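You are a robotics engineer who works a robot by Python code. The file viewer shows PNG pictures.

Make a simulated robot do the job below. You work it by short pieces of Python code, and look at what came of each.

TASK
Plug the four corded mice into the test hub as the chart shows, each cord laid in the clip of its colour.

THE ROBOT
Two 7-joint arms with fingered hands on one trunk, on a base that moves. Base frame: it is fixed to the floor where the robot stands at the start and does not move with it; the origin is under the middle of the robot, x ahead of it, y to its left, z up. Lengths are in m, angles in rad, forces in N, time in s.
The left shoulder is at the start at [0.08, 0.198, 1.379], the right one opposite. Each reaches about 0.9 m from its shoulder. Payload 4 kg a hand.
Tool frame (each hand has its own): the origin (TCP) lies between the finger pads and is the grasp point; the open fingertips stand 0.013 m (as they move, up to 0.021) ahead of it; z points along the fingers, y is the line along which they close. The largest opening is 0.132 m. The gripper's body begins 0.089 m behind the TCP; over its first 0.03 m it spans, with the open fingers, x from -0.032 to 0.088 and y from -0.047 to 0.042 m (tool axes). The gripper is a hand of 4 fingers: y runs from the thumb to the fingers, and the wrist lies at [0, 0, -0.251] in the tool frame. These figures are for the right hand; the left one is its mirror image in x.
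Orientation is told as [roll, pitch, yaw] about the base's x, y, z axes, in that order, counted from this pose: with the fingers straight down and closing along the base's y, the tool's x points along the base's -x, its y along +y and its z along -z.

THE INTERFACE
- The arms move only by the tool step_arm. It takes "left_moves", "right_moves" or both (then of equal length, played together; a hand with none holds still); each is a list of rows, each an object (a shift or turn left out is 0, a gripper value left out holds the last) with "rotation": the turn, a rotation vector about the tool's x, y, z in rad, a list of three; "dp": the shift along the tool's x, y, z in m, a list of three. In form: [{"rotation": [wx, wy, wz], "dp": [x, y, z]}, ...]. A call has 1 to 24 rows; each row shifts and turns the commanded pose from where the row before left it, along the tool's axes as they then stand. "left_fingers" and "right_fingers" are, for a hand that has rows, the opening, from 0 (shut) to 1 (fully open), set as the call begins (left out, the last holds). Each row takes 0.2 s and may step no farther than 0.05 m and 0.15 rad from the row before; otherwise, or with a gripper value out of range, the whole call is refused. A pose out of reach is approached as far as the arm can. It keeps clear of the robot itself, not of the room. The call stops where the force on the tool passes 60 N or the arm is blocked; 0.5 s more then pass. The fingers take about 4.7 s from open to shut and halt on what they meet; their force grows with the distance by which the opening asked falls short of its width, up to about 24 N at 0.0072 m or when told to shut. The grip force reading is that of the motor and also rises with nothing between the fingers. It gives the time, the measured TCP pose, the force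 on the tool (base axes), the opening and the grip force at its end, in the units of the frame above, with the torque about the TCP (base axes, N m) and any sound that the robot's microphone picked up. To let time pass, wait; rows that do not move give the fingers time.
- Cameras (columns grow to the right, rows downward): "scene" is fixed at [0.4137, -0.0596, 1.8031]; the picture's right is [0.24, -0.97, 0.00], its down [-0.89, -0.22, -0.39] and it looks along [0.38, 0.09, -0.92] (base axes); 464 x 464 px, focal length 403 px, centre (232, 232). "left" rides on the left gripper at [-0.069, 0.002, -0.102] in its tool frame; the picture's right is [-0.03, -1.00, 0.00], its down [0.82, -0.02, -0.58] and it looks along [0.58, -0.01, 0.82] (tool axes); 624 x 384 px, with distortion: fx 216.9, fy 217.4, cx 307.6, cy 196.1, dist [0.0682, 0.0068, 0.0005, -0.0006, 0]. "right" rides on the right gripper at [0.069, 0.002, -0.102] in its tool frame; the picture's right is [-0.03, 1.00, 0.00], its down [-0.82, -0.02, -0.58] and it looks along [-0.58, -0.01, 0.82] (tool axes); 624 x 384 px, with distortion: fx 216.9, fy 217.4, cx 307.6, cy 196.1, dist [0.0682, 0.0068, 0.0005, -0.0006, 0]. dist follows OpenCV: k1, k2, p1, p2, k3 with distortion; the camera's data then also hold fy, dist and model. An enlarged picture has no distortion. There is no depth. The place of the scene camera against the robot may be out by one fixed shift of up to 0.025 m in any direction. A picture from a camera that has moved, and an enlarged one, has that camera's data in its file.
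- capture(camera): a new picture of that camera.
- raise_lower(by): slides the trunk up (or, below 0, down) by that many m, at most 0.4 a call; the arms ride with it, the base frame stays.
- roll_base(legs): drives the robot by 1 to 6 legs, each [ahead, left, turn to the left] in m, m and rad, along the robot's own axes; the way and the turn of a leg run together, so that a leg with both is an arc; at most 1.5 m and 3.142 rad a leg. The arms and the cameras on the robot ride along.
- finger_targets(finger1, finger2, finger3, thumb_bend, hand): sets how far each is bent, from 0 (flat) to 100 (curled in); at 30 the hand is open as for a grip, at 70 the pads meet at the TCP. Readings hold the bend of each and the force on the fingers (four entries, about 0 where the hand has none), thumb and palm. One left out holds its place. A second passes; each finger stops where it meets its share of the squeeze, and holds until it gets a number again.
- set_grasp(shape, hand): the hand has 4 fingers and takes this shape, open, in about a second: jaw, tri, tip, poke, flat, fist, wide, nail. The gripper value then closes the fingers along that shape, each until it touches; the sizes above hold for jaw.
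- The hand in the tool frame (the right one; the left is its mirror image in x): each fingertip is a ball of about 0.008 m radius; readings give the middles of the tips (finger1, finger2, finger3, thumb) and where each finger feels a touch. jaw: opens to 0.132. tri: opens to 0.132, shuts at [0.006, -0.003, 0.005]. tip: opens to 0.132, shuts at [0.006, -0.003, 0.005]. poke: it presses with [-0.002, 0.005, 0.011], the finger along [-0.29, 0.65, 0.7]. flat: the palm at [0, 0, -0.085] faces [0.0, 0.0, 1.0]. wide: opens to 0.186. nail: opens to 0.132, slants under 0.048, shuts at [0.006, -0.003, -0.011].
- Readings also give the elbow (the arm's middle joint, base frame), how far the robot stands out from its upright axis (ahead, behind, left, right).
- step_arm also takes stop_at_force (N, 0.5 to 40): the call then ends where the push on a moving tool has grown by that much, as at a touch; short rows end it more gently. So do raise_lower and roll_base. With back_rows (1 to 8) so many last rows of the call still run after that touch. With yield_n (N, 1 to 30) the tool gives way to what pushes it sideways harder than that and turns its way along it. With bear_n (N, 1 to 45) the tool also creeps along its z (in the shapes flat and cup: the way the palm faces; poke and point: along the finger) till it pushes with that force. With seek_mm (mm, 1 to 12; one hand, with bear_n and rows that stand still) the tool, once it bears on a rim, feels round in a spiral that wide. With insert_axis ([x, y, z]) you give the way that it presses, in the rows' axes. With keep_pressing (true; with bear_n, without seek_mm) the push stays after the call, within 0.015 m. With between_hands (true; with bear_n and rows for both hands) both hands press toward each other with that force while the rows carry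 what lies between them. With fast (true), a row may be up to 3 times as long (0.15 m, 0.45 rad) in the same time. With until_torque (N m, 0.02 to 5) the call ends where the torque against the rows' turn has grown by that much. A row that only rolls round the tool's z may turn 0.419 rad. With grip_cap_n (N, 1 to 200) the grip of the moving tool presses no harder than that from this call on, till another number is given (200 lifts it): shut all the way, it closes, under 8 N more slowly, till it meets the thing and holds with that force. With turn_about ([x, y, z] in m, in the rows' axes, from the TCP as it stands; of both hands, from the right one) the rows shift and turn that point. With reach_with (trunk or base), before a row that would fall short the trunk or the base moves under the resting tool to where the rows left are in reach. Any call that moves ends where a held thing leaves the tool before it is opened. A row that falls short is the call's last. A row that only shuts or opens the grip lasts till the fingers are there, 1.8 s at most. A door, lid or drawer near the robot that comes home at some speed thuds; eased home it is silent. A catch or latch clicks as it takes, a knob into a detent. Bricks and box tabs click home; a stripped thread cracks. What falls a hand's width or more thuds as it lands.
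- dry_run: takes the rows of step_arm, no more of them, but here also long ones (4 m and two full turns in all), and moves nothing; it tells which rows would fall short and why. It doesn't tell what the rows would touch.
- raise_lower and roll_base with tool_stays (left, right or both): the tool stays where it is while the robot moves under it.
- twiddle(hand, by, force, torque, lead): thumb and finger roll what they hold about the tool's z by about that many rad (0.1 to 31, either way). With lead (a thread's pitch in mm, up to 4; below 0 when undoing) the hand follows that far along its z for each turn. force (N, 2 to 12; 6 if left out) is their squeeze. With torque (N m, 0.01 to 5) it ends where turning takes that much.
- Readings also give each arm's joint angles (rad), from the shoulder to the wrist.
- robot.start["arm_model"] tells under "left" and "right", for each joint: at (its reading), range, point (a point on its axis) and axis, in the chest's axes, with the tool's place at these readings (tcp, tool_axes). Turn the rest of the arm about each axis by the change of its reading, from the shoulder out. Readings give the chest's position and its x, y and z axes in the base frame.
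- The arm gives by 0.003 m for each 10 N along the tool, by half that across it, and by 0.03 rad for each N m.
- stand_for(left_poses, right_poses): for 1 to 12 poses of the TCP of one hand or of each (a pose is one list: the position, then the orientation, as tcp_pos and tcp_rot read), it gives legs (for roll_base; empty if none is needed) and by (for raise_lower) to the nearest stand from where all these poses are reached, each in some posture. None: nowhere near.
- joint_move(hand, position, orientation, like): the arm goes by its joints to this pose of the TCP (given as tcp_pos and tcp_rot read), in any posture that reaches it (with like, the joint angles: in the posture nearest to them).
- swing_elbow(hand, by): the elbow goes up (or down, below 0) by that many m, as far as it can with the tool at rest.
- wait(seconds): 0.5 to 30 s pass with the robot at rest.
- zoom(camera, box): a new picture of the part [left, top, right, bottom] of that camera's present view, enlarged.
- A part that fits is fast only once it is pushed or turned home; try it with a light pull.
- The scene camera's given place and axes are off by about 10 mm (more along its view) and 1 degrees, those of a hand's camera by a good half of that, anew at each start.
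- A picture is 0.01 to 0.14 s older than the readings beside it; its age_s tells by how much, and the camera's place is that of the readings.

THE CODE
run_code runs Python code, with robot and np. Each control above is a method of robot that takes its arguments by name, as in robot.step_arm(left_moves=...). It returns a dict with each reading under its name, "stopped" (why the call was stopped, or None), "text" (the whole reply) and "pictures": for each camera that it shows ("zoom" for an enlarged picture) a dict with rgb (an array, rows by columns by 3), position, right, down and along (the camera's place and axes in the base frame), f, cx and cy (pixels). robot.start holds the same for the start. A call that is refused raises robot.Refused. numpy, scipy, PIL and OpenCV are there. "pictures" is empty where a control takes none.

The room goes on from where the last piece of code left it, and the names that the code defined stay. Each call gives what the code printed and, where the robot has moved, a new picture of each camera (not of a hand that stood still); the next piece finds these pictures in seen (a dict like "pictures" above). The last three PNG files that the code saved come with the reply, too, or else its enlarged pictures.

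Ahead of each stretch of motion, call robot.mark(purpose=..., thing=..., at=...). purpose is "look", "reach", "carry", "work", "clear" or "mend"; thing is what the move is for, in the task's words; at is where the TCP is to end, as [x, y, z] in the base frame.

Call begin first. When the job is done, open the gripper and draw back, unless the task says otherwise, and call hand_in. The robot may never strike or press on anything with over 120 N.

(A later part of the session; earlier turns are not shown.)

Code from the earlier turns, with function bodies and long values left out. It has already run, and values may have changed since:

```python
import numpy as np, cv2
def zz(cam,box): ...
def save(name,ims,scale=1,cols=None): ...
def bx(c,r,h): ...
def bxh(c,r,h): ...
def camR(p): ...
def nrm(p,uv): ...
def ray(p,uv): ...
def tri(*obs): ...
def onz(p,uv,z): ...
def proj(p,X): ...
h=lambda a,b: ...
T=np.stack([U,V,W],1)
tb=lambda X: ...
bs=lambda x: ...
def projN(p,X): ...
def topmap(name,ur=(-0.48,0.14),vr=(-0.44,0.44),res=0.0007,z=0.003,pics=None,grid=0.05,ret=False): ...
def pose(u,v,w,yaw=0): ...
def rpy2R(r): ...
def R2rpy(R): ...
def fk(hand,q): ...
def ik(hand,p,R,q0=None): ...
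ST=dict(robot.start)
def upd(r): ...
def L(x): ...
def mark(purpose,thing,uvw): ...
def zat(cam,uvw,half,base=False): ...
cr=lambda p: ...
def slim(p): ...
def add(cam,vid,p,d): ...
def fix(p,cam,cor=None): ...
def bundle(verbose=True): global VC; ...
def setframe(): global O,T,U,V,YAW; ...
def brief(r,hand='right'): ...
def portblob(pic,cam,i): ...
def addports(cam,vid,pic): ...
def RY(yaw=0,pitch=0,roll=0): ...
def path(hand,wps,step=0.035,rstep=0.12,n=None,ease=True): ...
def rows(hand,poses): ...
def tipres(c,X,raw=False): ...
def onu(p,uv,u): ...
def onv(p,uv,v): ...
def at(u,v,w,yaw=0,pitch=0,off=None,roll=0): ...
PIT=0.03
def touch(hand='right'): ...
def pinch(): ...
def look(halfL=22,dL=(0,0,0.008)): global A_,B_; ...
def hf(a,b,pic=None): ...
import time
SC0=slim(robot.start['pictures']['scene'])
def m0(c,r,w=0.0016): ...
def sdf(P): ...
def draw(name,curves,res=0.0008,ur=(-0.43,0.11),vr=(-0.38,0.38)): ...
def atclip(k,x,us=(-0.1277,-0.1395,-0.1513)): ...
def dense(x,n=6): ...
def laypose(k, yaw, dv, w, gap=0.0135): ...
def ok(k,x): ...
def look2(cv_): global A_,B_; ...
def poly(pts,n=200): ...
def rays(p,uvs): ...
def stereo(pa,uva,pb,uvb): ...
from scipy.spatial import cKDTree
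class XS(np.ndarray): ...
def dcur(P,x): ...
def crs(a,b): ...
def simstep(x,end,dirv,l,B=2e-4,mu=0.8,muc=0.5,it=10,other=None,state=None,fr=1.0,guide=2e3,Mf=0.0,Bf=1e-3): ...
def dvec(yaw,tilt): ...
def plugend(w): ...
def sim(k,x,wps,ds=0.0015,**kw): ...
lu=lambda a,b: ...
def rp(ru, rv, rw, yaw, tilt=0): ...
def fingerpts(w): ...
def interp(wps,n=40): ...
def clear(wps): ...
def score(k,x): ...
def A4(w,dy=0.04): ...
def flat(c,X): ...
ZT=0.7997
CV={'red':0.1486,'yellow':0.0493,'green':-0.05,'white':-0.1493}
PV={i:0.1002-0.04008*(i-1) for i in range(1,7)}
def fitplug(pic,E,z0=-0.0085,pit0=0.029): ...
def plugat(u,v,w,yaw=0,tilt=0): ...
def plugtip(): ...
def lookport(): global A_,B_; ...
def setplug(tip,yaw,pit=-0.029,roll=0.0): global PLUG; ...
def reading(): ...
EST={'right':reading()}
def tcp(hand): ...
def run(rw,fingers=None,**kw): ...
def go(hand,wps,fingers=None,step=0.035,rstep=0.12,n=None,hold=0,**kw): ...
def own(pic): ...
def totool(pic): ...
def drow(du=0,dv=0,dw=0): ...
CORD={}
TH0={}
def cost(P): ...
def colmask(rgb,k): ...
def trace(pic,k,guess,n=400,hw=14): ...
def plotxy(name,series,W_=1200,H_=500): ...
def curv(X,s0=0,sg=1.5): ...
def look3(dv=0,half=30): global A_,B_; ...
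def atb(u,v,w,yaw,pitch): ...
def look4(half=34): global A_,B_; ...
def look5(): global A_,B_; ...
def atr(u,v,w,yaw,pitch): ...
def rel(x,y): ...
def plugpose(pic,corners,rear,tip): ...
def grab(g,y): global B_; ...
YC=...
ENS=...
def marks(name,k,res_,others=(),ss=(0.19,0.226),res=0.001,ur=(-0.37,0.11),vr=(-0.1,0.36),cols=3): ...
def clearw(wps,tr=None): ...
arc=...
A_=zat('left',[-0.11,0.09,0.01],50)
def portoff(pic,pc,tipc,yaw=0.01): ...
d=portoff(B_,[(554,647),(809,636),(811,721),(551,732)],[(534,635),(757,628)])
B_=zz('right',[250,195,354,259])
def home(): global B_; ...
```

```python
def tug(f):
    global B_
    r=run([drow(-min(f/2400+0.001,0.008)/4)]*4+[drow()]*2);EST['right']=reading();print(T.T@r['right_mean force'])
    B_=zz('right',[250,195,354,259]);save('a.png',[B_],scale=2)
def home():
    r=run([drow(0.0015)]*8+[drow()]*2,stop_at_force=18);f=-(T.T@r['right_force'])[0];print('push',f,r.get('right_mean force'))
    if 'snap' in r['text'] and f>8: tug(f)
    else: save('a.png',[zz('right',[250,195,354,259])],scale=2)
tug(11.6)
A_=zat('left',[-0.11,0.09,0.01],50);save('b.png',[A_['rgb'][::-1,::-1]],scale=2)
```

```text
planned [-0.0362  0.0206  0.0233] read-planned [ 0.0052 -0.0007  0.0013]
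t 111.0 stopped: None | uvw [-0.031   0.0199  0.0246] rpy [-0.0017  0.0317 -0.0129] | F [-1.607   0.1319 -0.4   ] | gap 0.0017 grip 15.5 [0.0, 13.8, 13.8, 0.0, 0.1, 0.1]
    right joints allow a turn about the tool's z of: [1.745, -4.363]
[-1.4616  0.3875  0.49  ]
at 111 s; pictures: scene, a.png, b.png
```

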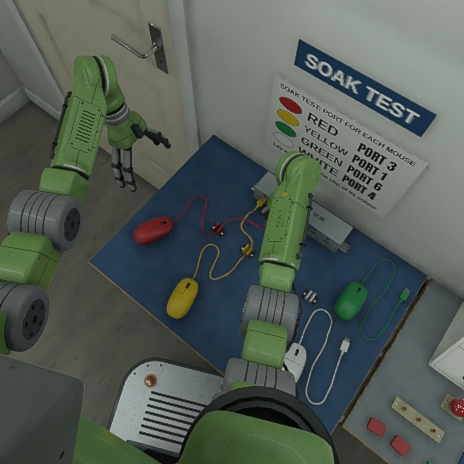

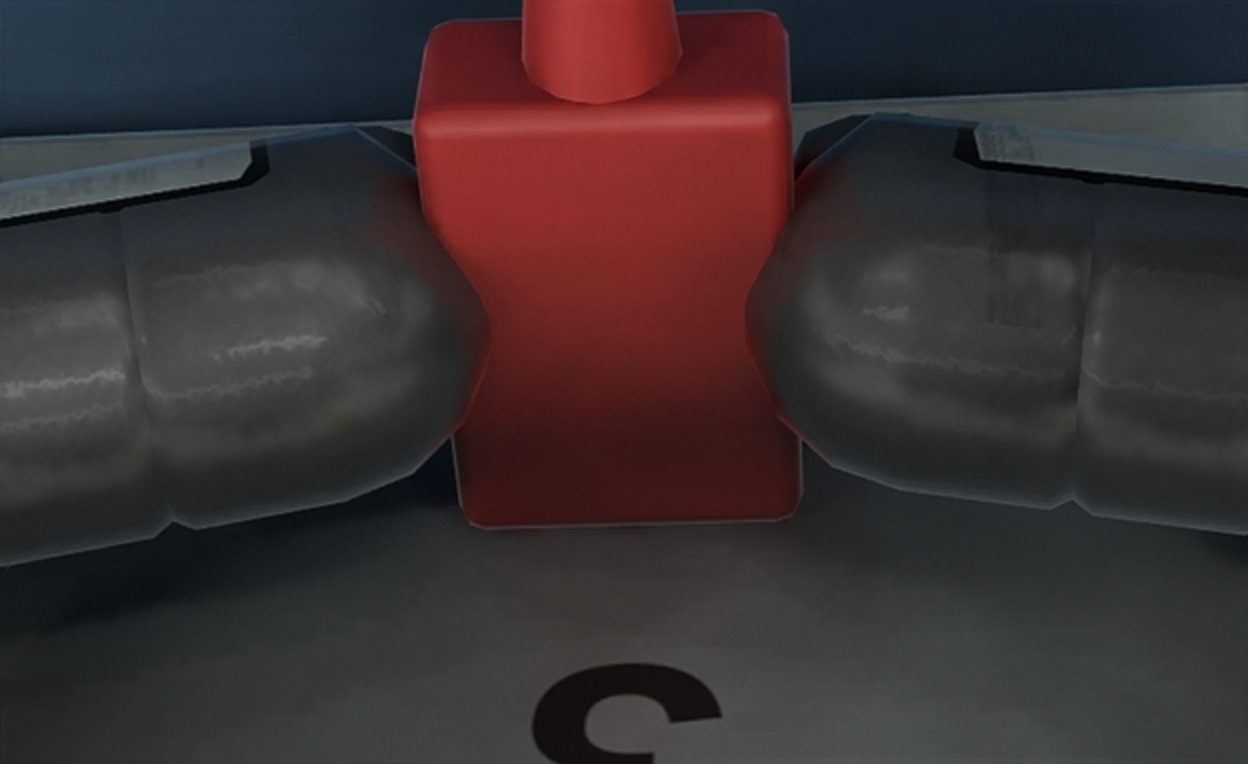

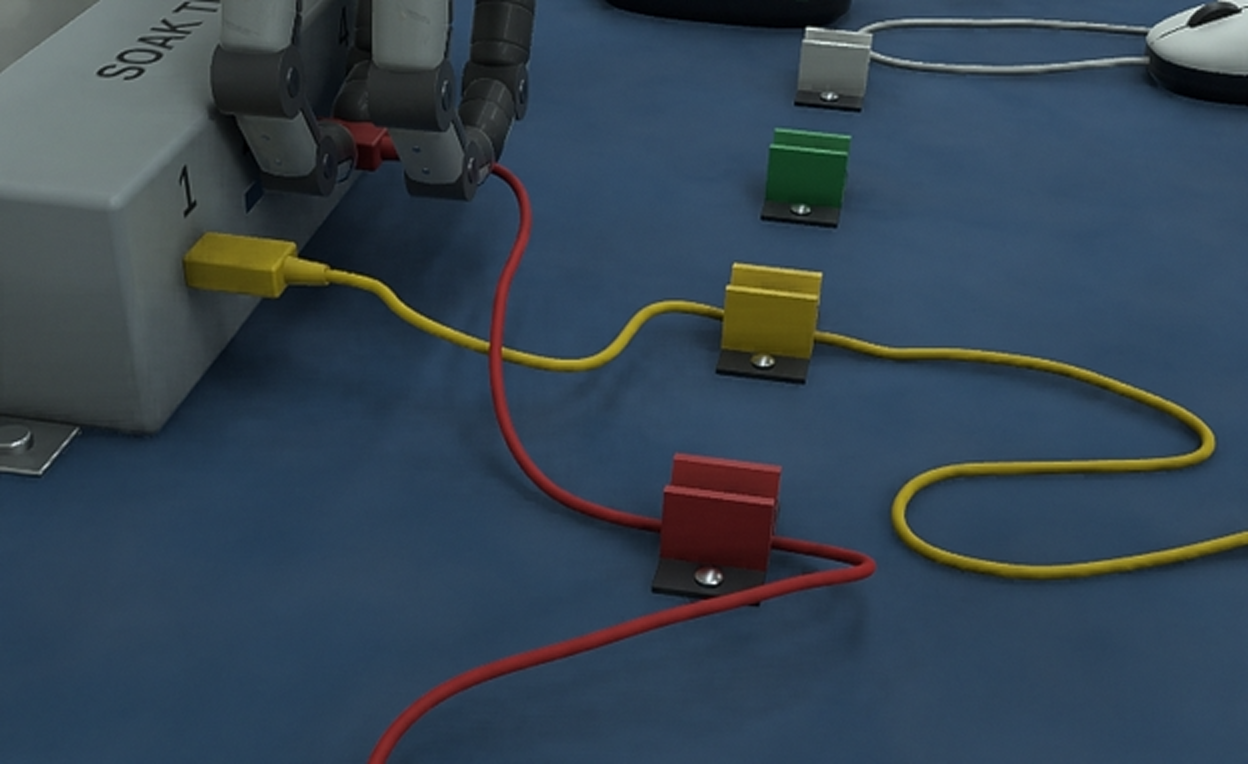

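```python
r=run([drow(-0.0019)]+[drow()]*2);EST['right']=reading();print(T.T@r['right_mean force'])
robot.mark(purpose='clear',thing='red mouse plug',at=L(at(-0.025,0.015,0.05)[0]))
run([drow(0.001)]+[drow()]*3,fingers=0.026/0.132);touch()
save('b.png',[zz('right',[200,148,408,276])],scale=2)
RCd=poly([(0,0.02,0.0326),(-0.0335,0.02,0.0326),(-0.056,0.022,0.032),(-0.068,0.04,0.03),(-0.075,0.08,0.024),(-0.085,0.115,0.015),(-0.105,0.142,0.007),(-0.128,0.1486,0.005),(-0.15,0.1486,0.005)],300)
tree=cKDTree(np.vstack([YC,RCd]));TM=TH0['green']
x=CORD['green'];yg=np.arctan2(*(x[-1]-x[-2])[1::-1]);gG=x[-1,:2]+0.0195*np.array([np.cos(yg),np.sin(yg)]);print(gG,yg);cv_=CV['green']
pre=[(*gG,0,yg),(*gG,0.025,yg)];ab=[rp(-0.145,cv_,0.023,0,0.1),rp(-0.1175,cv_,0.0195,0,0.15)]
cands=[[(-0.02,-0.28,0.08,0.3),(-0.12,-0.15,0.07,0.5),(-0.2,-0.06,0.04,0.3)],
[(0.02,-0.28,0.12,0.7),(0.01,-0.1,0.12,1.7),(-0.15,0.0,0.08,2.4),(-0.3,-0.01,0.05,2.2),(-0.29,0.0,0.04,0.9),(-0.2,-0.04,0.03,0)],
[(0.0,-0.29,0.2,0.7),(-0.06,-0.17,0.25,1.7),(-0.2,-0.08,0.16,2.2),(-0.33,-0.02,0.05,2.0),(-0.29,-0.01,0.04,0.8),(-0.2,-0.04,0.03,0)],
[(-0.02,-0.29,0.1,0.7),(-0.1,-0.17,0.1,1.5),(-0.22,-0.08,0.08,2.0),(-0.33,-0.02,0.05,2.0),(-0.29,-0.01,0.04,0.8),(-0.2,-0.04,0.03,0)],
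[(0.03,-0.28,0.1,0.7),(0.02,-0.1,0.1,1.5),(-0.08,0.08,0.08,1.8),(-0.25,0.02,0.05,1.8),(-0.27,-0.04,0.04,0.8),(-0.2,-0.05,0.03,0)],
[(0.0,-0.29,0.2,0.5),(-0.06,-0.17,0.28,1.0),(-0.2,-0.06,0.18,1.2),(-0.27,-0.02,0.06,0.9),(-0.2,-0.04,0.03,0)]]
t0=time.time();res_=[]
for c in cands:
    xs=[sim('green',CORD['green'],pre+c+ab,guide=0,ds=0.0022,**P)[-1] for P in ENS];res_.append((pre+c+ab,xs));print([atclip('green',np.array(x))[::2] for x in xs])
print(time.time()-t0)
marks('a.png','green',res_,[('yellow',YC,1),('red',RCd,1),('white',dense(CORD['white']),1)],ss=(),vr=(-0.36,0.1))
```

```text
planned [-0.0329  0.0199  0.0246] read-planned [ 0.0009  0.     -0.0003]
t 111.8 stopped: None | uvw [-0.0326  0.0199  0.0245] rpy [-0.0016  0.0321 -0.0127] | F [ 3.4307  1.1621 -1.2   ] | gap 0.0017 grip 15.8 [0.0, 14.2, 13.2, 0.0, 0.0, 0.0]
    right joints allow a turn about the tool's z of: [1.745, -4.363]
[ 3.4437  1.6539 -0.47  ]
planned [-0.031   0.0199  0.0243] read-planned [-0.0012 -0.0004  0.001 ]
t 112.9 stopped: None | uvw [-0.0314  0.0198  0.0246] rpy [-0.0016  0.0333 -0.0124] | F [-0.1624 -1.0694  0.1   ] | gap 0.0248 grip 0.0 [0.1, 0.1, 0.0, 0.0, 0.0, 0.1]
    right joints allow a turn about the tool's z of: [1.745, -4.363]
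tips [[0.0186, 0.0209, -0.0112], [-0.0184, 0.0205, -0.0101], [-0.0182, -0.0202, -0.011], [0.018, -0.0217, -0.0108]] 
 []
[ 0.0098 -0.335 ] 0.02290539636160785
[[(-3.0, 21.7), (-47.5, 13.3)], [(-3.5, 21.6), (-46.6, 14.5)], [(-2.5, 21.7), (-34.4, 13.8)], [(-1.7, 21.9), (-24.5, 16.4)]]
[[(0.3, 21.8), (2.8, 16.9)], [(-0.1, 21.6), (-0.6, 14.2)], [(-0.0, 21.2), (-0.6, 11.0)], [(0.2, 21.8), (2.2, 17.0)]]
[[(0.3, 21.9), (3.3, 17.9)], [(1.0, 22.1), (10.2, 19.9)], [(-1.1, 22.1), (-9.9, 1.1)], [(0.1, 21.7), (0.2, 16.0)]]
[[(-1.7, 21.9), (-25.2, 16.8)], [(-2.3, 21.8), (-35.2, 14.7)], [(-1.1, 22.1), (-12.1, 19.3)], [(-1.6, 21.9), (-22.7, 16.7)]]
[[(0.2, 21.8), (2.5, 16.6)], [(-0.1, 21.3), (-0.7, 12.3)], [(0.8, 22.2), (8.8, 20.5)], [(0.3, 21.9), (3.3, 18.0)]]
[[(-0.1, 21.8), (-2.3, 16.9)], [(-0.3, 21.8), (-3.7, 16.6)], [(-1.6, 21.9), (-10.2, 1.1)], [(0.3, 21.8), (2.9, 17.5)]]
22.06009602546692
at 113 s; pictures: scene, right, b.png, a.png
```

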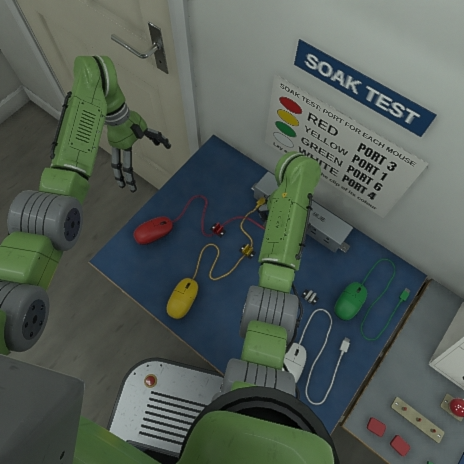

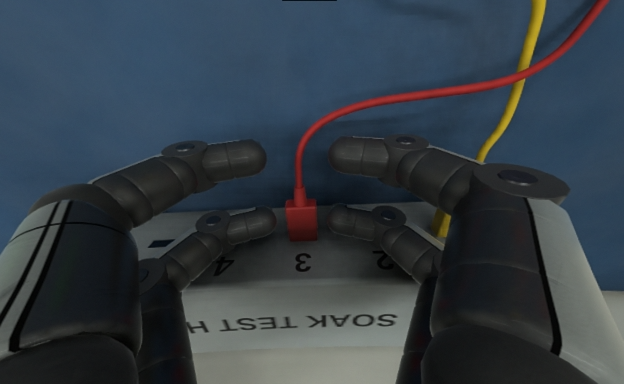

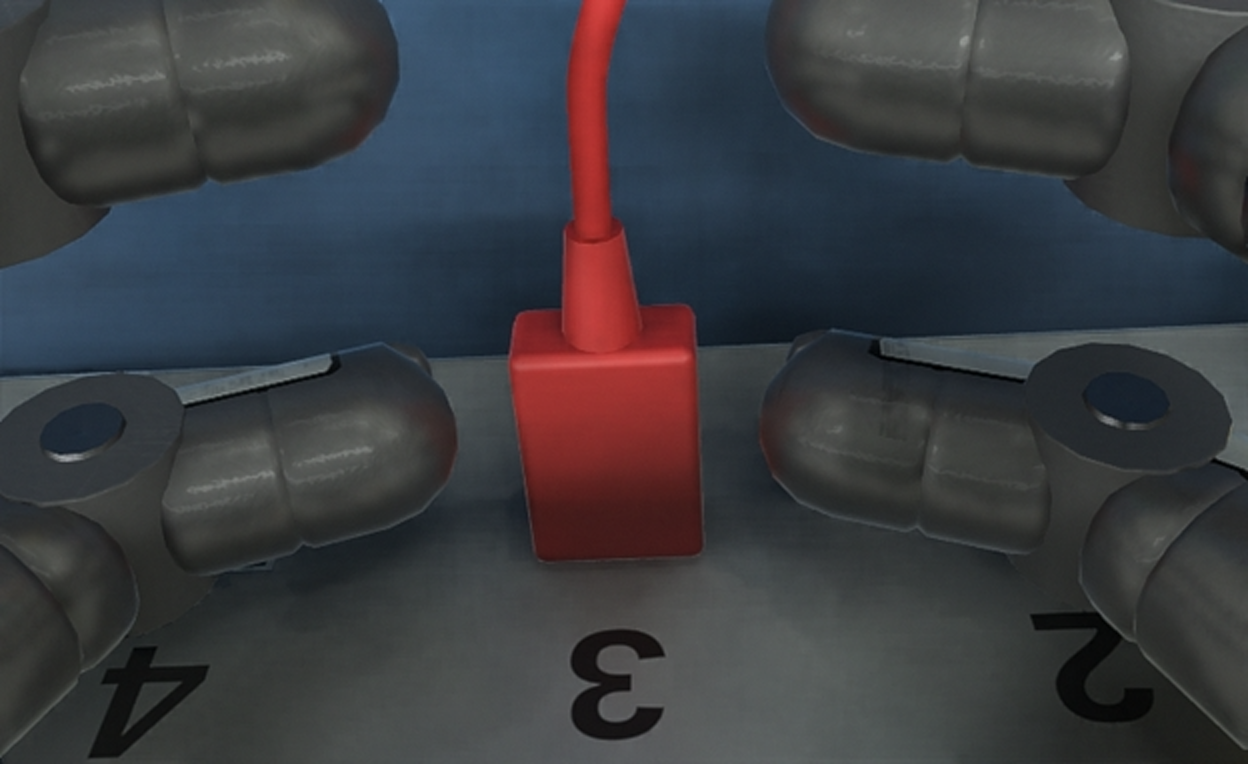

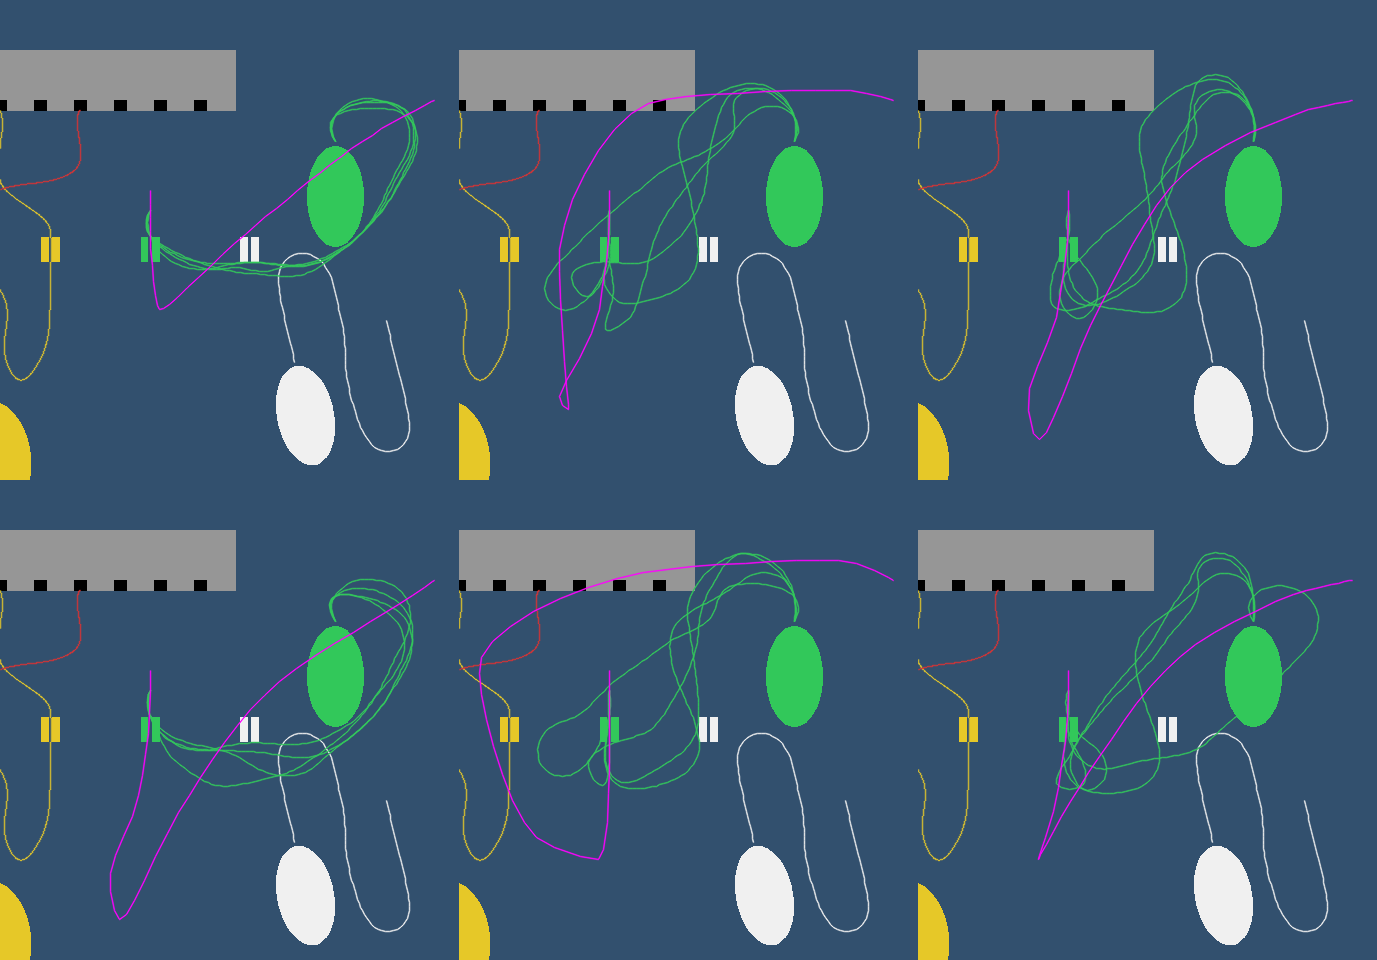

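```python
sc=fix(SC0,'scene');print([tb(onz(sc,uv,ZT)) for uv in [(430,363),(462,305),(428,279)]])
wp=[at(-0.018,0.02,0.05,0,PIT),at(-0.04,-0.08,0.075,0,PIT),at(-0.02,-0.25,0.07,0,PIT),at(gG[0],gG[1],0.025,yg,PIT)]
print(robot.dry_run(right_moves=rows('right',path('right',wp,0.033)))['text'])
robot.mark(purpose='reach',thing='green mouse plug',at=L(at(gG[0],gG[1],0.0,yg,PIT)[0]))
go('right',wp,step=0.033,fingers=0.024/0.132)
A_=zz('right',[200,128,408,256]);save('a.png',[A_],scale=2)
```

```text
[array([-0.0939, -0.4632,  0.    ]), array([ 0.0834, -0.4621,  0.    ]), array([ 0.0917, -0.3628,  0.    ])]
every row is in reach
right fingertips at the last pose, as now bent (base frame): [[0.741, -0.382, 0.833], [0.774, -0.397, 0.832], [0.757, -0.435, 0.832], [0.724, -0.421, 0.833]]
planned [-0.0083 -0.3354  0.0225] read-planned [-0.002   0.0006 -0.0007]
t 116.6 stopped: None | uvw [-0.0089 -0.3352  0.0223] rpy [0.    0.03  0.022] | F [0.  0.  0.5] | gap 0.0251 grip 0.0 [0.1, 0.0, 0.0, 0.0, 0.0, 0.0]
    right joints allow a turn about the tool's z of: [2.443, -3.665]
at 117 s; pictures: scene, right, a.png
```

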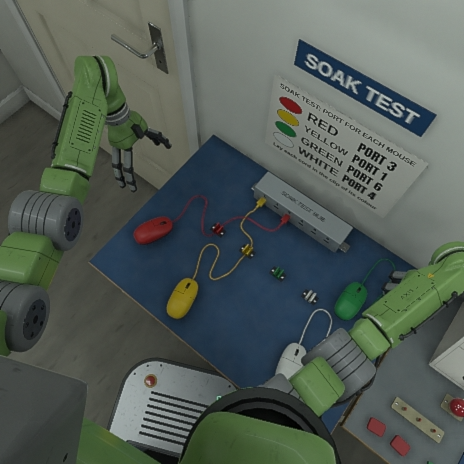

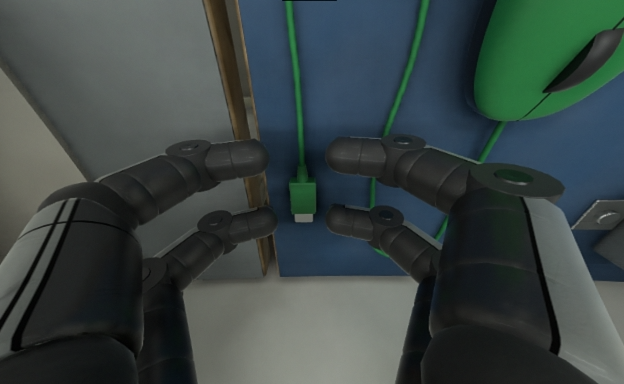

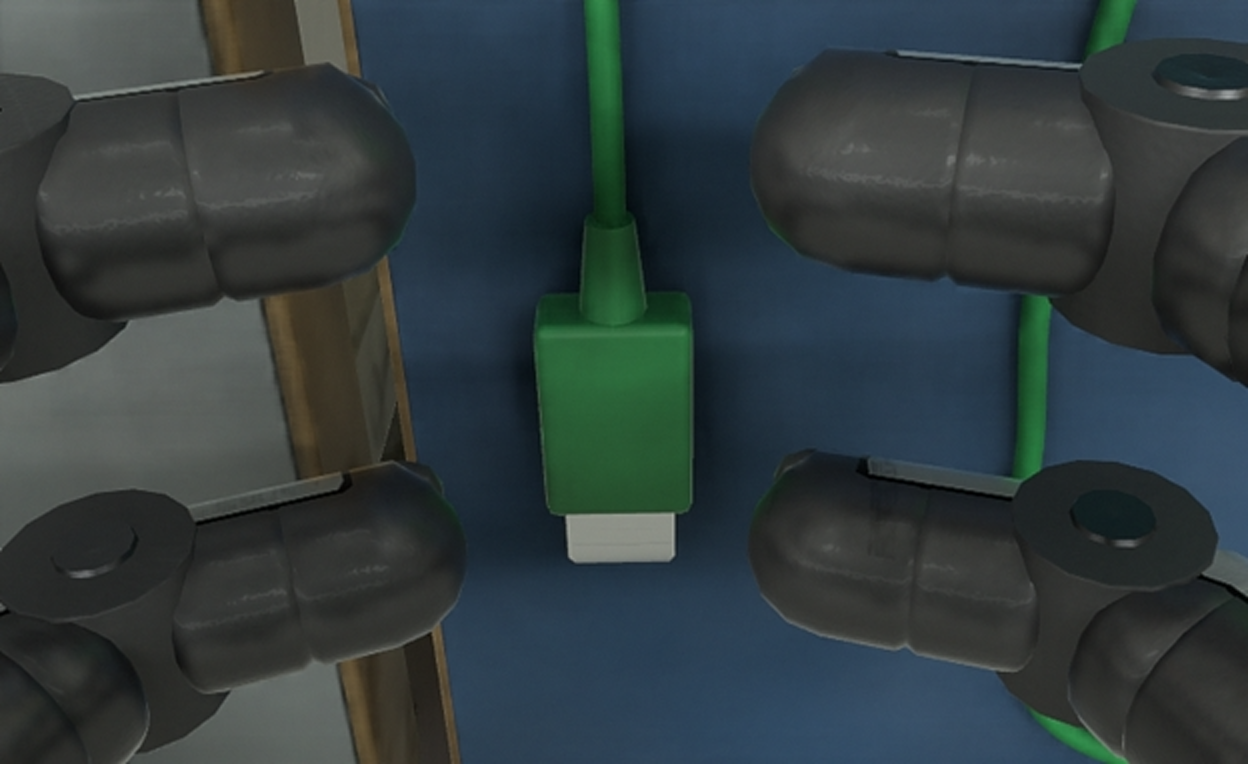

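```python
print(tb(onz(own(A_),h(270,320),ZT)),tb(onz(own(A_),h(398,320),ZT)),m0(1160,250,0))
g,y=plugpose(A_,[(535,333),(693,329),(694,512),(548,515)],(609,219),(621,561));gG,yg=g,y
go('right',[at(g[0],g[1],0.006,y,PIT)],step=0.012)
grab(g,y)
```

```text
[ 0.0045 -0.3715  0.    ] [ 0.0047 -0.3576  0.    ] [-0.0341 -0.3729  0.    ]
[ 0.0136 -0.3339  0.008 ] 0.0036054071990809476
planned [-0.007  -0.334   0.0035] read-planned [ 0.0005  0.0003 -0.0006]
t 117.6 stopped: None | uvw [-0.0068 -0.3339  0.0034] rpy [0.0015 0.0293 0.0044] | F [-0.3988  0.1447  0.    ] | gap 0.0251 grip 0.1 [0.0, 0.0, 0.0, 0.0, 0.0, 0.0]
    right joints allow a turn about the tool's z of: [2.443, -3.665]
planned [-0.007  -0.334  -0.0075] read-planned [-0.0006  0.0005  0.0057]
t 119.4 stopped: stopped in row 6 (right hand): the force on the tool changed by as much as was asked; the commanded pose now lies on the row's line, as far along as the tool got | uvw [-0.0075 -0.3334 -0.0018] rpy [0.0056 0.0266 0.005 ] | F [-0.4047 -0.0788  0.5   ] | gap 0.0242 grip 0.0 [0.1, 0.0, 1.2, 0.0, 0.0, 0.1]
    right joints allow a turn about the tool's z of: [2.443, -3.665]
    stopped in row 6 (right hand): the force on the tool changed by as much as was asked; the commanded pose now lies on the row's line, as far along as the tool got
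planned [-0.0075 -0.3334 -0.0018] read-planned [ 0.      0.0003 -0.0002]
t 122.1 stopped: None | uvw [-0.0075 -0.3331 -0.002 ] rpy [0.0056 0.0276 0.0045] | F [ 1.7764 -0.4943  2.4   ] | gap 0.0031 grip 4.8 [0.5, 4.3, 4.5, 0.0, 2.1, 0.0]
    right joints allow a turn about the tool's z of: [2.443, -3.665]
tips [[0.018, 0.0053, -0.0095], [-0.0182, 0.0138, -0.0104], [-0.0175, -0.0136, -0.0104], [0.0196, -0.0087, -0.0097]] 
 ['right_touch: [[0.0184, 0.0055, -0.002], [-0.0189, 0.0074, -0.0115], [-0.0183, -0.0072, -0.0114], [0.0143, -0.0044, -0.0014]]']
at 122 s; pictures: scene, right, a.png, b.png
```

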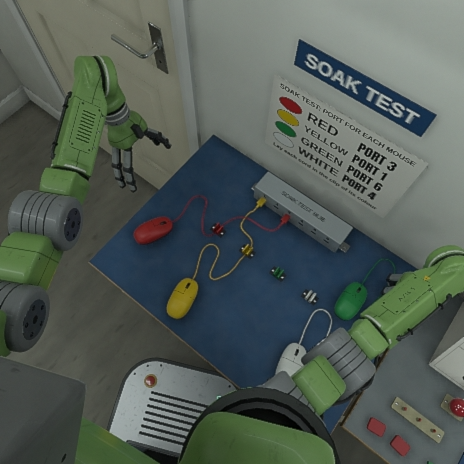

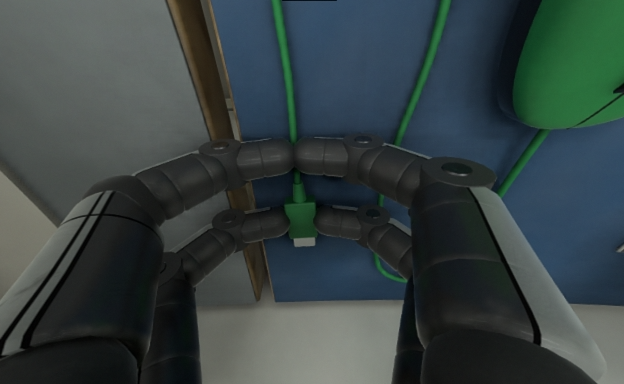

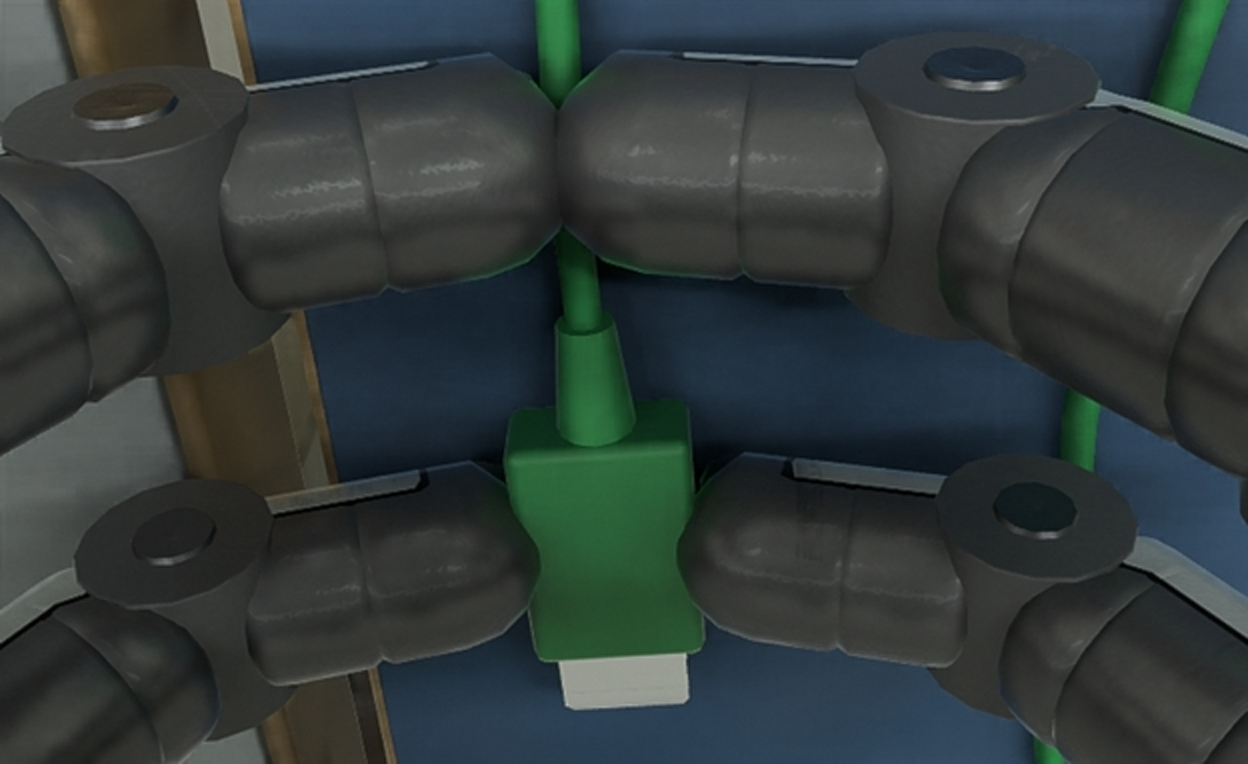

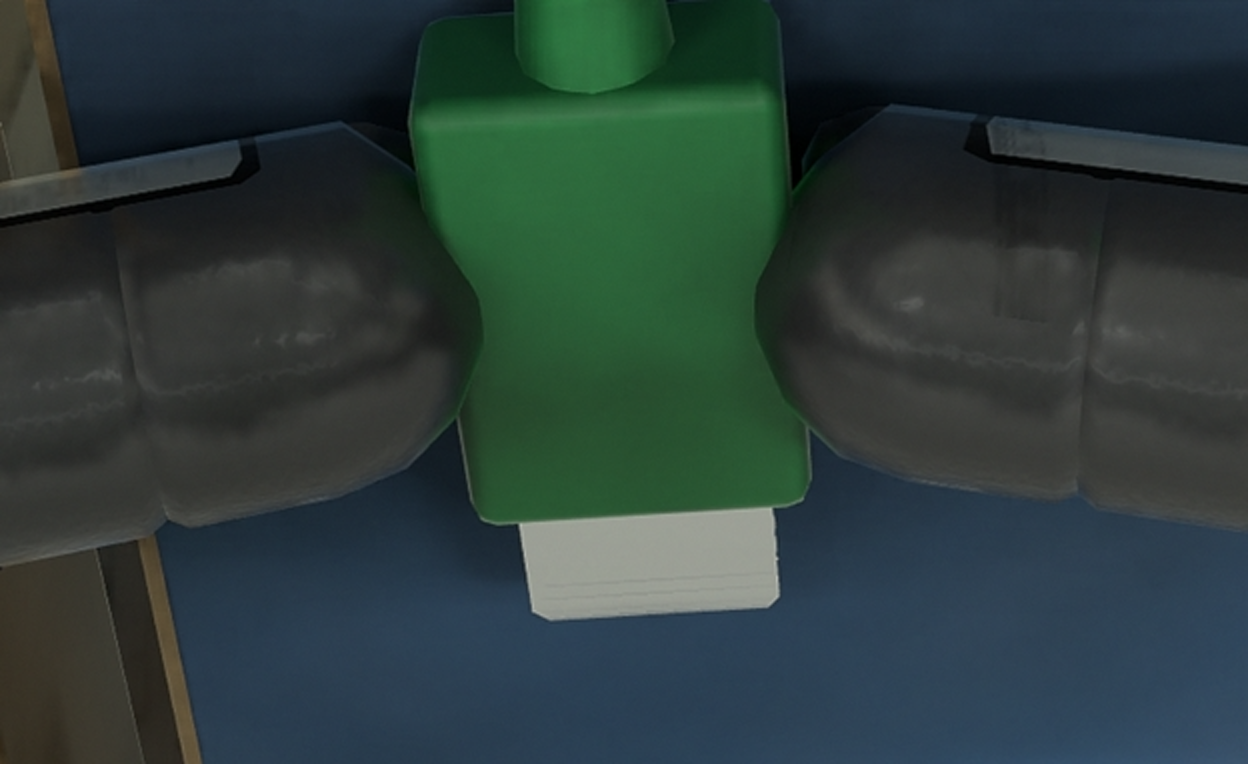

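```python
pre=[(*gG,0,yg),(*gG,0.025,yg)]
def reach(wps):
    q=np.array(ST['right_joint angles']);ch=np.array(ST['chest position']);o=[]
    for w in wps:
        p,R=A4(w,0.02);q,e=ik('right',p-ch,R,q);o.append(round(float(e),3))
    return o
up1=[(0.015,-0.29,0.14,0.6),(0.0,-0.15,0.17,1.5)];up2=[(0.02,-0.29,0.1,0.6),(0.02,-0.12,0.11,1.5)]
cands=[up1+[(-0.13,-0.06,0.13,2.3),(-0.28,-0.09,0.04,2.8),(-0.31,-0.05,0.025,1.5),(-0.26,-0.025,0.025,0.1)],
up2+[(-0.12,-0.03,0.09,2.3),(-0.28,-0.09,0.04,2.8),(-0.31,-0.05,0.025,1.5),(-0.26,-0.025,0.025,0.1)],
up2+[(-0.12,-0.03,0.09,2.3),(-0.27,-0.1,0.03,2.6),(-0.28,-0.05,0.015,1.2),(-0.22,-0.02,0.02,0.0)],
up1+[(-0.13,-0.08,0.13,2.0),(-0.29,-0.1,0.04,2.0),(-0.29,-0.05,0.025,0.9),(-0.23,-0.03,0.025,0.0)],
up1+[(-0.13,-0.08,0.13,2.0),(-0.33,-0.1,0.04,2.2),(-0.31,-0.05,0.025,0.9),(-0.23,-0.03,0.025,0.0)],
up1+[(-0.13,-0.08,0.13,2.0),(-0.25,-0.08,0.04,1.8),(-0.25,-0.02,0.025,0.9),(-0.2,-0.02,0.025,-0.1)]]
t0=time.time();res_=[];XG=[]
for c in cands:
    xs=[sim('green',CORD['green'],pre+c+ab,guide=0,ds=0.0022,**P)[-1] for P in ENS];res_.append((pre+c+ab,xs));print(reach(c),[atclip('green',np.array(x))[2] for x in xs])
print(time.time()-t0)
marks('a.png','green',res_,[('yellow',YC,1),('red',RCd,1),('white',dense(CORD['white']),1)],ss=(),vr=(-0.36,0.1))
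```

```text
[0.0, 0.0, 0.0, 0.0, 0.0, 0.0] [(5.0, 19.6), (12.5, 18.6), (0.0, 12.7), (0.6, 0.4)]
[0.0, 0.0, 0.0, 0.0, 0.0, 0.0] [(4.7, 19.3), (-0.9, 11.7), (-1.7, 16.0), (2.6, 17.0)]
[0.0, 0.0, 0.0, 0.0, 0.0, 0.0] [(3.0, 17.7), (3.5, 18.3), (-1.8, 16.0), (7.8, 20.5)]
[0.0, 0.0, 0.0, 0.0, 0.0, 0.0] [(-28.3, 16.2), (-56.3, 8.6), (-1.5, 15.5), (-1.0, 15.8)]
[0.0, 0.0, 0.0, 0.0, 0.0, 0.0] [(-27.6, 16.2), (-59.0, 8.6), (-1.6, 15.7), (2.7, 17.2)]
[0.0, 0.0, 0.0, 0.0, 0.0, 0.0] [(-2.7, 15.3), (0.1, 15.5), (-1.5, 15.6), (3.2, 18.2)]
37.0626904964447
at 122 s; pictures: a.png
```

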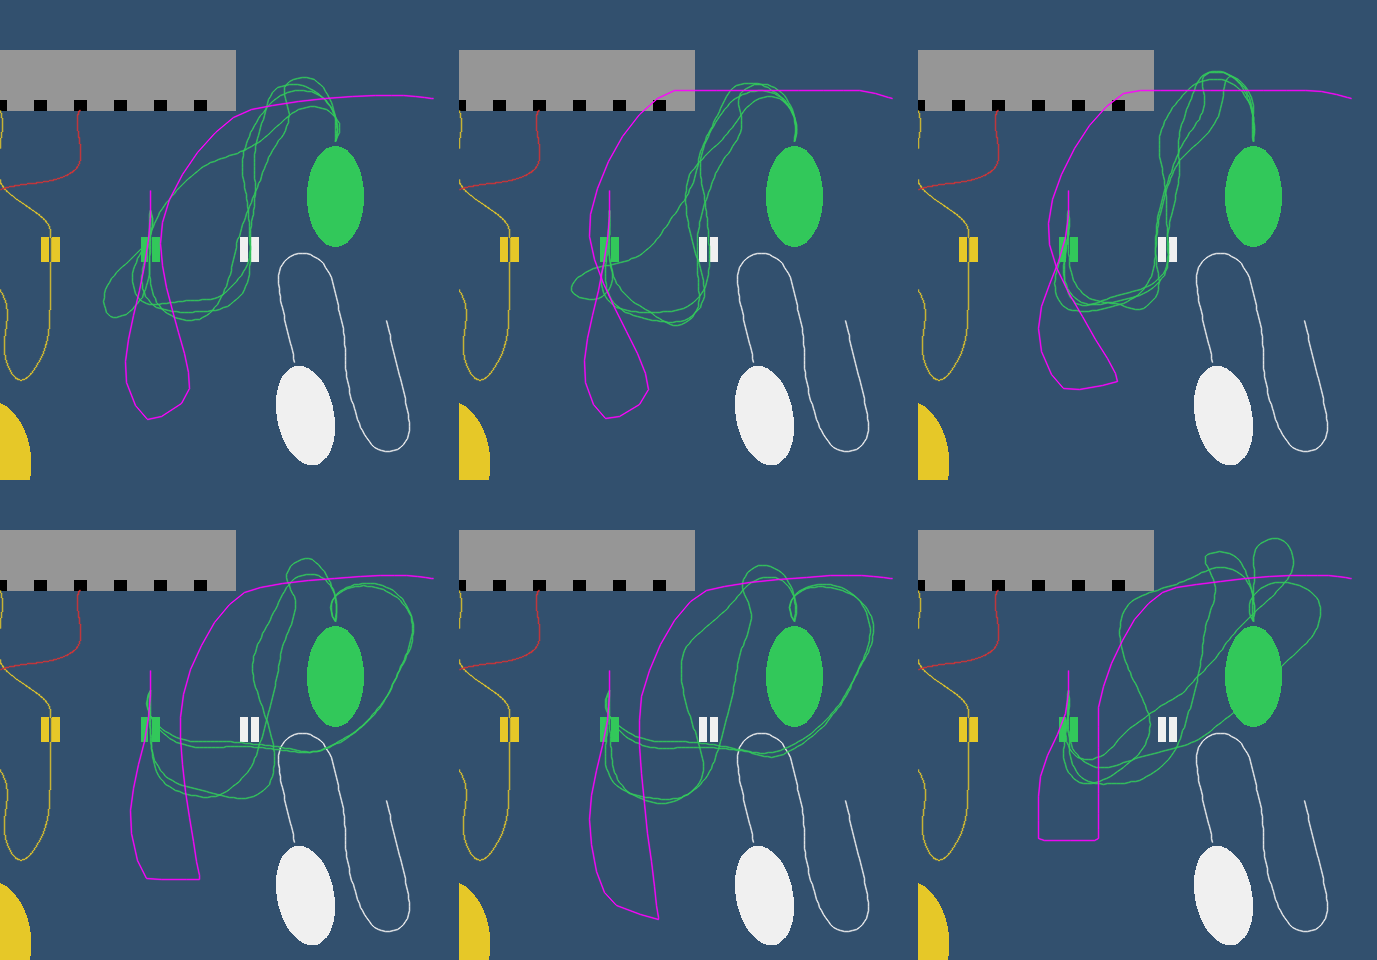

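```python
up2=[(0.012,-0.29,0.1,0.6),(0.012,-0.12,0.11,1.5)]
ut=[(-0.27,-0.09,0.025,2.6),(-0.28,-0.05,0.015,1.2),(-0.22,-0.025,0.02,0.0)]
cands=[up2+[(-0.03,0.03,0.08,1.9),(-0.15,0.01,0.045,2.3)]+ut,
up2+[(-0.03,0.08,0.08,1.9),(-0.17,0.04,0.05,2.3)]+ut,
up2+[(-0.05,0.0,0.07,2.0),(-0.15,-0.02,0.04,2.4)]+ut,
up2+[(-0.04,0.05,0.08,1.9),(-0.2,0.03,0.045,2.3),(-0.29,-0.04,0.025,2.4),(-0.28,-0.01,0.015,1.0),(-0.22,-0.02,0.02,0.0)],
up2+[(-0.04,0.12,0.08,1.9),(-0.22,0.06,0.06,2.3),(-0.31,-0.07,0.025,2.6),(-0.3,-0.04,0.015,1.2),(-0.22,-0.03,0.02,0.0)],
up2+[(-0.04,0.05,0.08,1.8),(-0.17,0.0,0.04,2.0),(-0.25,-0.07,0.02,1.9),(-0.245,-0.04,0.02,0.8),(-0.2,-0.03,0.022,0.0)]]
t0=time.time();res_=[]
for c in cands:
    xs=[sim('green',CORD['green'],pre+c+ab,guide=0,ds=0.0022,**P)[-1] for P in ENS];res_.append((pre+c+ab,xs));print(reach(c),[atclip('green',np.array(x))[2] for x in xs])
print(time.time()-t0)
marks('a.png','green',res_,[('yellow',YC,1),('red',RCd,1),('white',dense(CORD['white']),1)],ss=(),vr=(-0.33,0.13))
```

```text
Traceback (most recent call last):
  File "code86", line 12, in <module>
    xs=[sim('green',CORD['green'],pre+c+ab,guide=0,ds=0.0022,**P)[-1] for P in ENS];res_.append((pre+c+ab,xs));print(reach(c),[atclip('green',np.array(x))[2] for x in xs])
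                                                                                                                               ~~~~~~~~~~~~~~~~~~~~~~~~~~~^^^
IndexError: list index out of range
at 122 s; pictures: none, as the robot has not moved
```

```python
t0=time.time();res_=[]
for c in cands:
    xs=[sim('green',CORD['green'],pre+c+ab,guide=0,ds=0.0022,**P)[-1] for P in ENS];res_.append((pre+c+ab,xs));print(reach(c),[atclip('green',np.array(x))[-1:] for x in xs])
print(time.time()-t0)
marks('a.png','green',res_,[('yellow',YC,1),('red',RCd,1),('white',dense(CORD['white']),1)],ss=(),vr=(-0.33,0.13))
```

```text
[0.0, 0.0, 0.0, 0.0, 0.0, 0.0, 0.0] [[(2.8, 17.4)], [(7.1, 20.8)], [(-10.8, 0.0)], [(3.2, 18.1)]]
[0.0, 0.0, 0.0, 0.0, 0.0, 0.0, 0.0] [[(2.9, 17.5)], [(-2.8, 15.9)], [(-10.3, -0.6)], [(3.2, 18.1)]]
[0.0, 0.0, 0.0, 0.0, 0.0, 0.0, 0.0] [[(2.8, 17.5)], [(-88.4, 19.2)], [(0.8, 14.6)], [(3.0, 17.5)]]
[0.0, 0.0, 0.0, 0.0, 0.0, 0.0, 0.0] [[(-3.4, 17.2)], [(-0.7, 6.1)], [(1.1, 0.0)], [(0.9, 16.9)]]
[0.0, 0.0, 0.0, 0.0, 0.0, 0.0, 0.0] [[(-5.3, 19.2)], [(-3.2, 16.8)], [(10.7, 19.6)], [(3.1, 17.8)]]
[0.0, 0.0, 0.0, 0.0, 0.0, 0.0, 0.0] [[(1.5, 16.0)], [(-0.7, 11.3)], [(-1.0, 15.2)], [(3.3, 18.3)]]
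38.75041961669922
at 122 s; pictures: a.png
```

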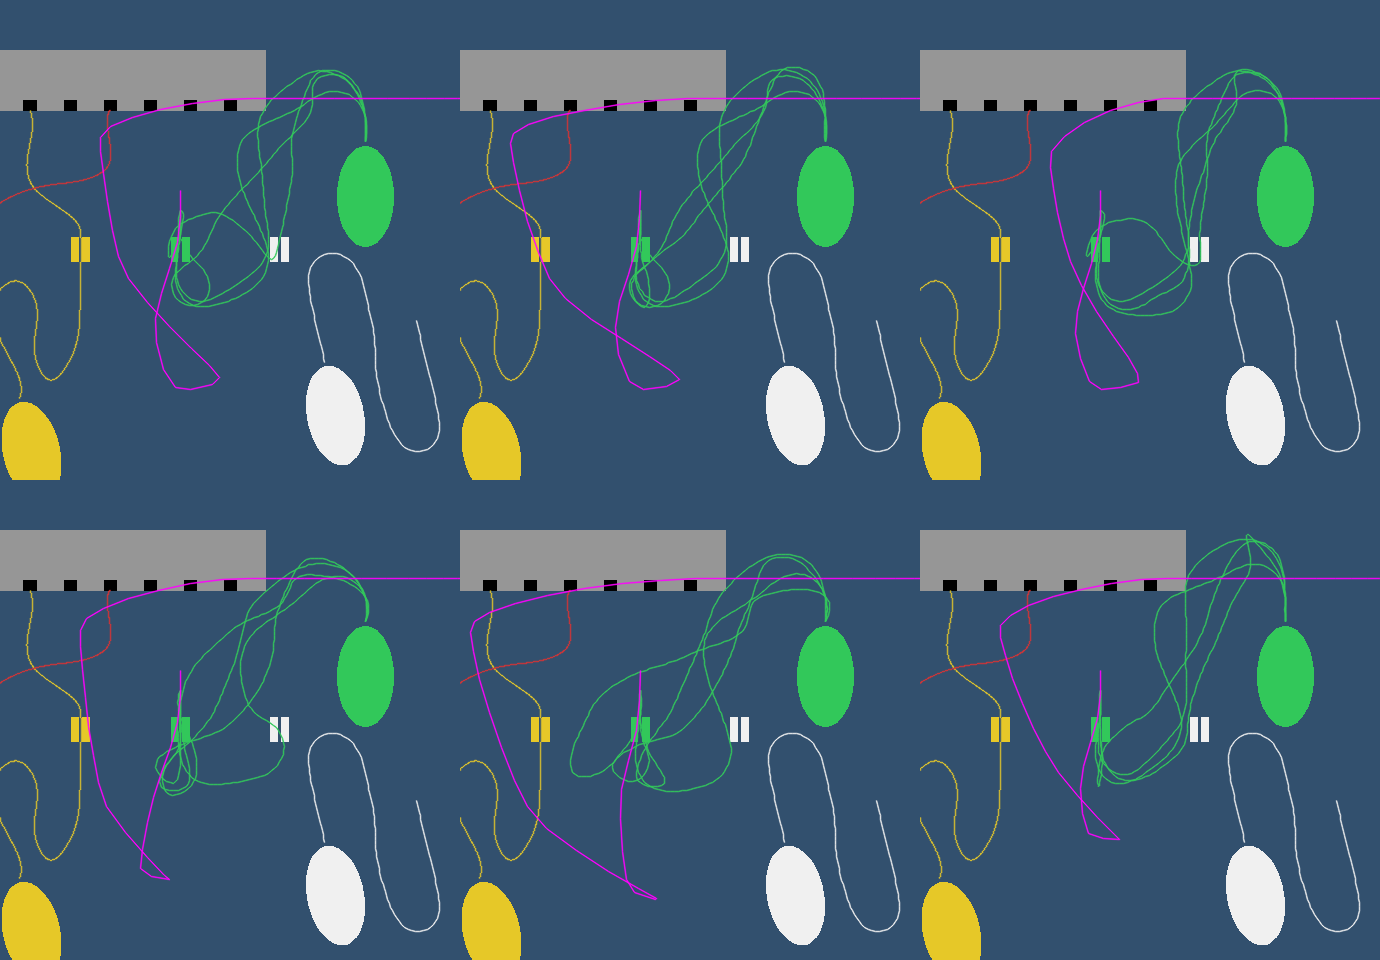

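```python
wp=[A4(w,0.02) for w in [(gG[0],gG[1]+0.004,0.035,0.1)]+up2+[(-0.04,0.05,0.08,1.8)]]
robot.mark(purpose='carry',thing='green mouse plug, its cord round to the green clip',at=L(A4(ab[-1])[0]))
go('right',[at(*gG,0.018,yg,PIT)],step=0.009)
t=robot.dry_run(right_moves=rows('right',path('right',wp,n=24)))['text'];print(t)
if t.startswith('every'):
    go('right',wp,n=24,fingers=0,grip_cap_n=14);touch()
    save('a.png',[zat('scene',[-0.06,-0.18,0.03],75)],scale=2);save('b.png',[zat('left',[-0.08,-0.15,0.04],42)['rgb'][::-1,::-1]],scale=2)
```

```text
planned [-0.007  -0.334   0.0155] read-planned [-0.0006 -0.0008 -0.0022]
t 123.1 stopped: None | uvw [-0.0071 -0.3342  0.0149] rpy [-0.0021  0.0302  0.0038] | F [ 0.5623 -0.7306 -0.2   ] | gap 0.0029 grip 5.2 [0.1, 4.4, 4.6, 0.0, 0.0, 0.1]
    right joints allow a turn about the tool's z of: [2.443, -3.665]
every row is in reach
right fingertips at the last pose, as now bent (base frame): [[0.871, -0.08, 0.885], [0.87, -0.043, 0.885], [0.898, -0.05, 0.885], [0.884, -0.084, 0.885]]
planned [-0.0362  0.0323  0.0775] read-planned [ 0.0003  0.0002 -0.0032]
t 129.0 stopped: None | uvw [-0.0362  0.0324  0.0766] rpy [0.0005 0.0314 1.7802] | F [-0.0236 -0.8941  0.    ] | gap 0.0015 grip 14.3 [0.1, 11.2, 11.5, 0.0, 0.0, 0.0]
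    right joints allow a turn about the tool's z of: [3.665, -2.618]
tips [[0.018, 0.0053, -0.0095], [-0.0182, 0.0138, -0.0104], [-0.018, -0.0131, -0.0108], [0.0193, -0.0071, -0.0099]] 
 ['right_touch: [-, [-0.0205, 0.008, -0.0088], [-0.0176, -0.0076, -0.0095], -]']
at 129 s; pictures: scene, right, a.png, b.png
```

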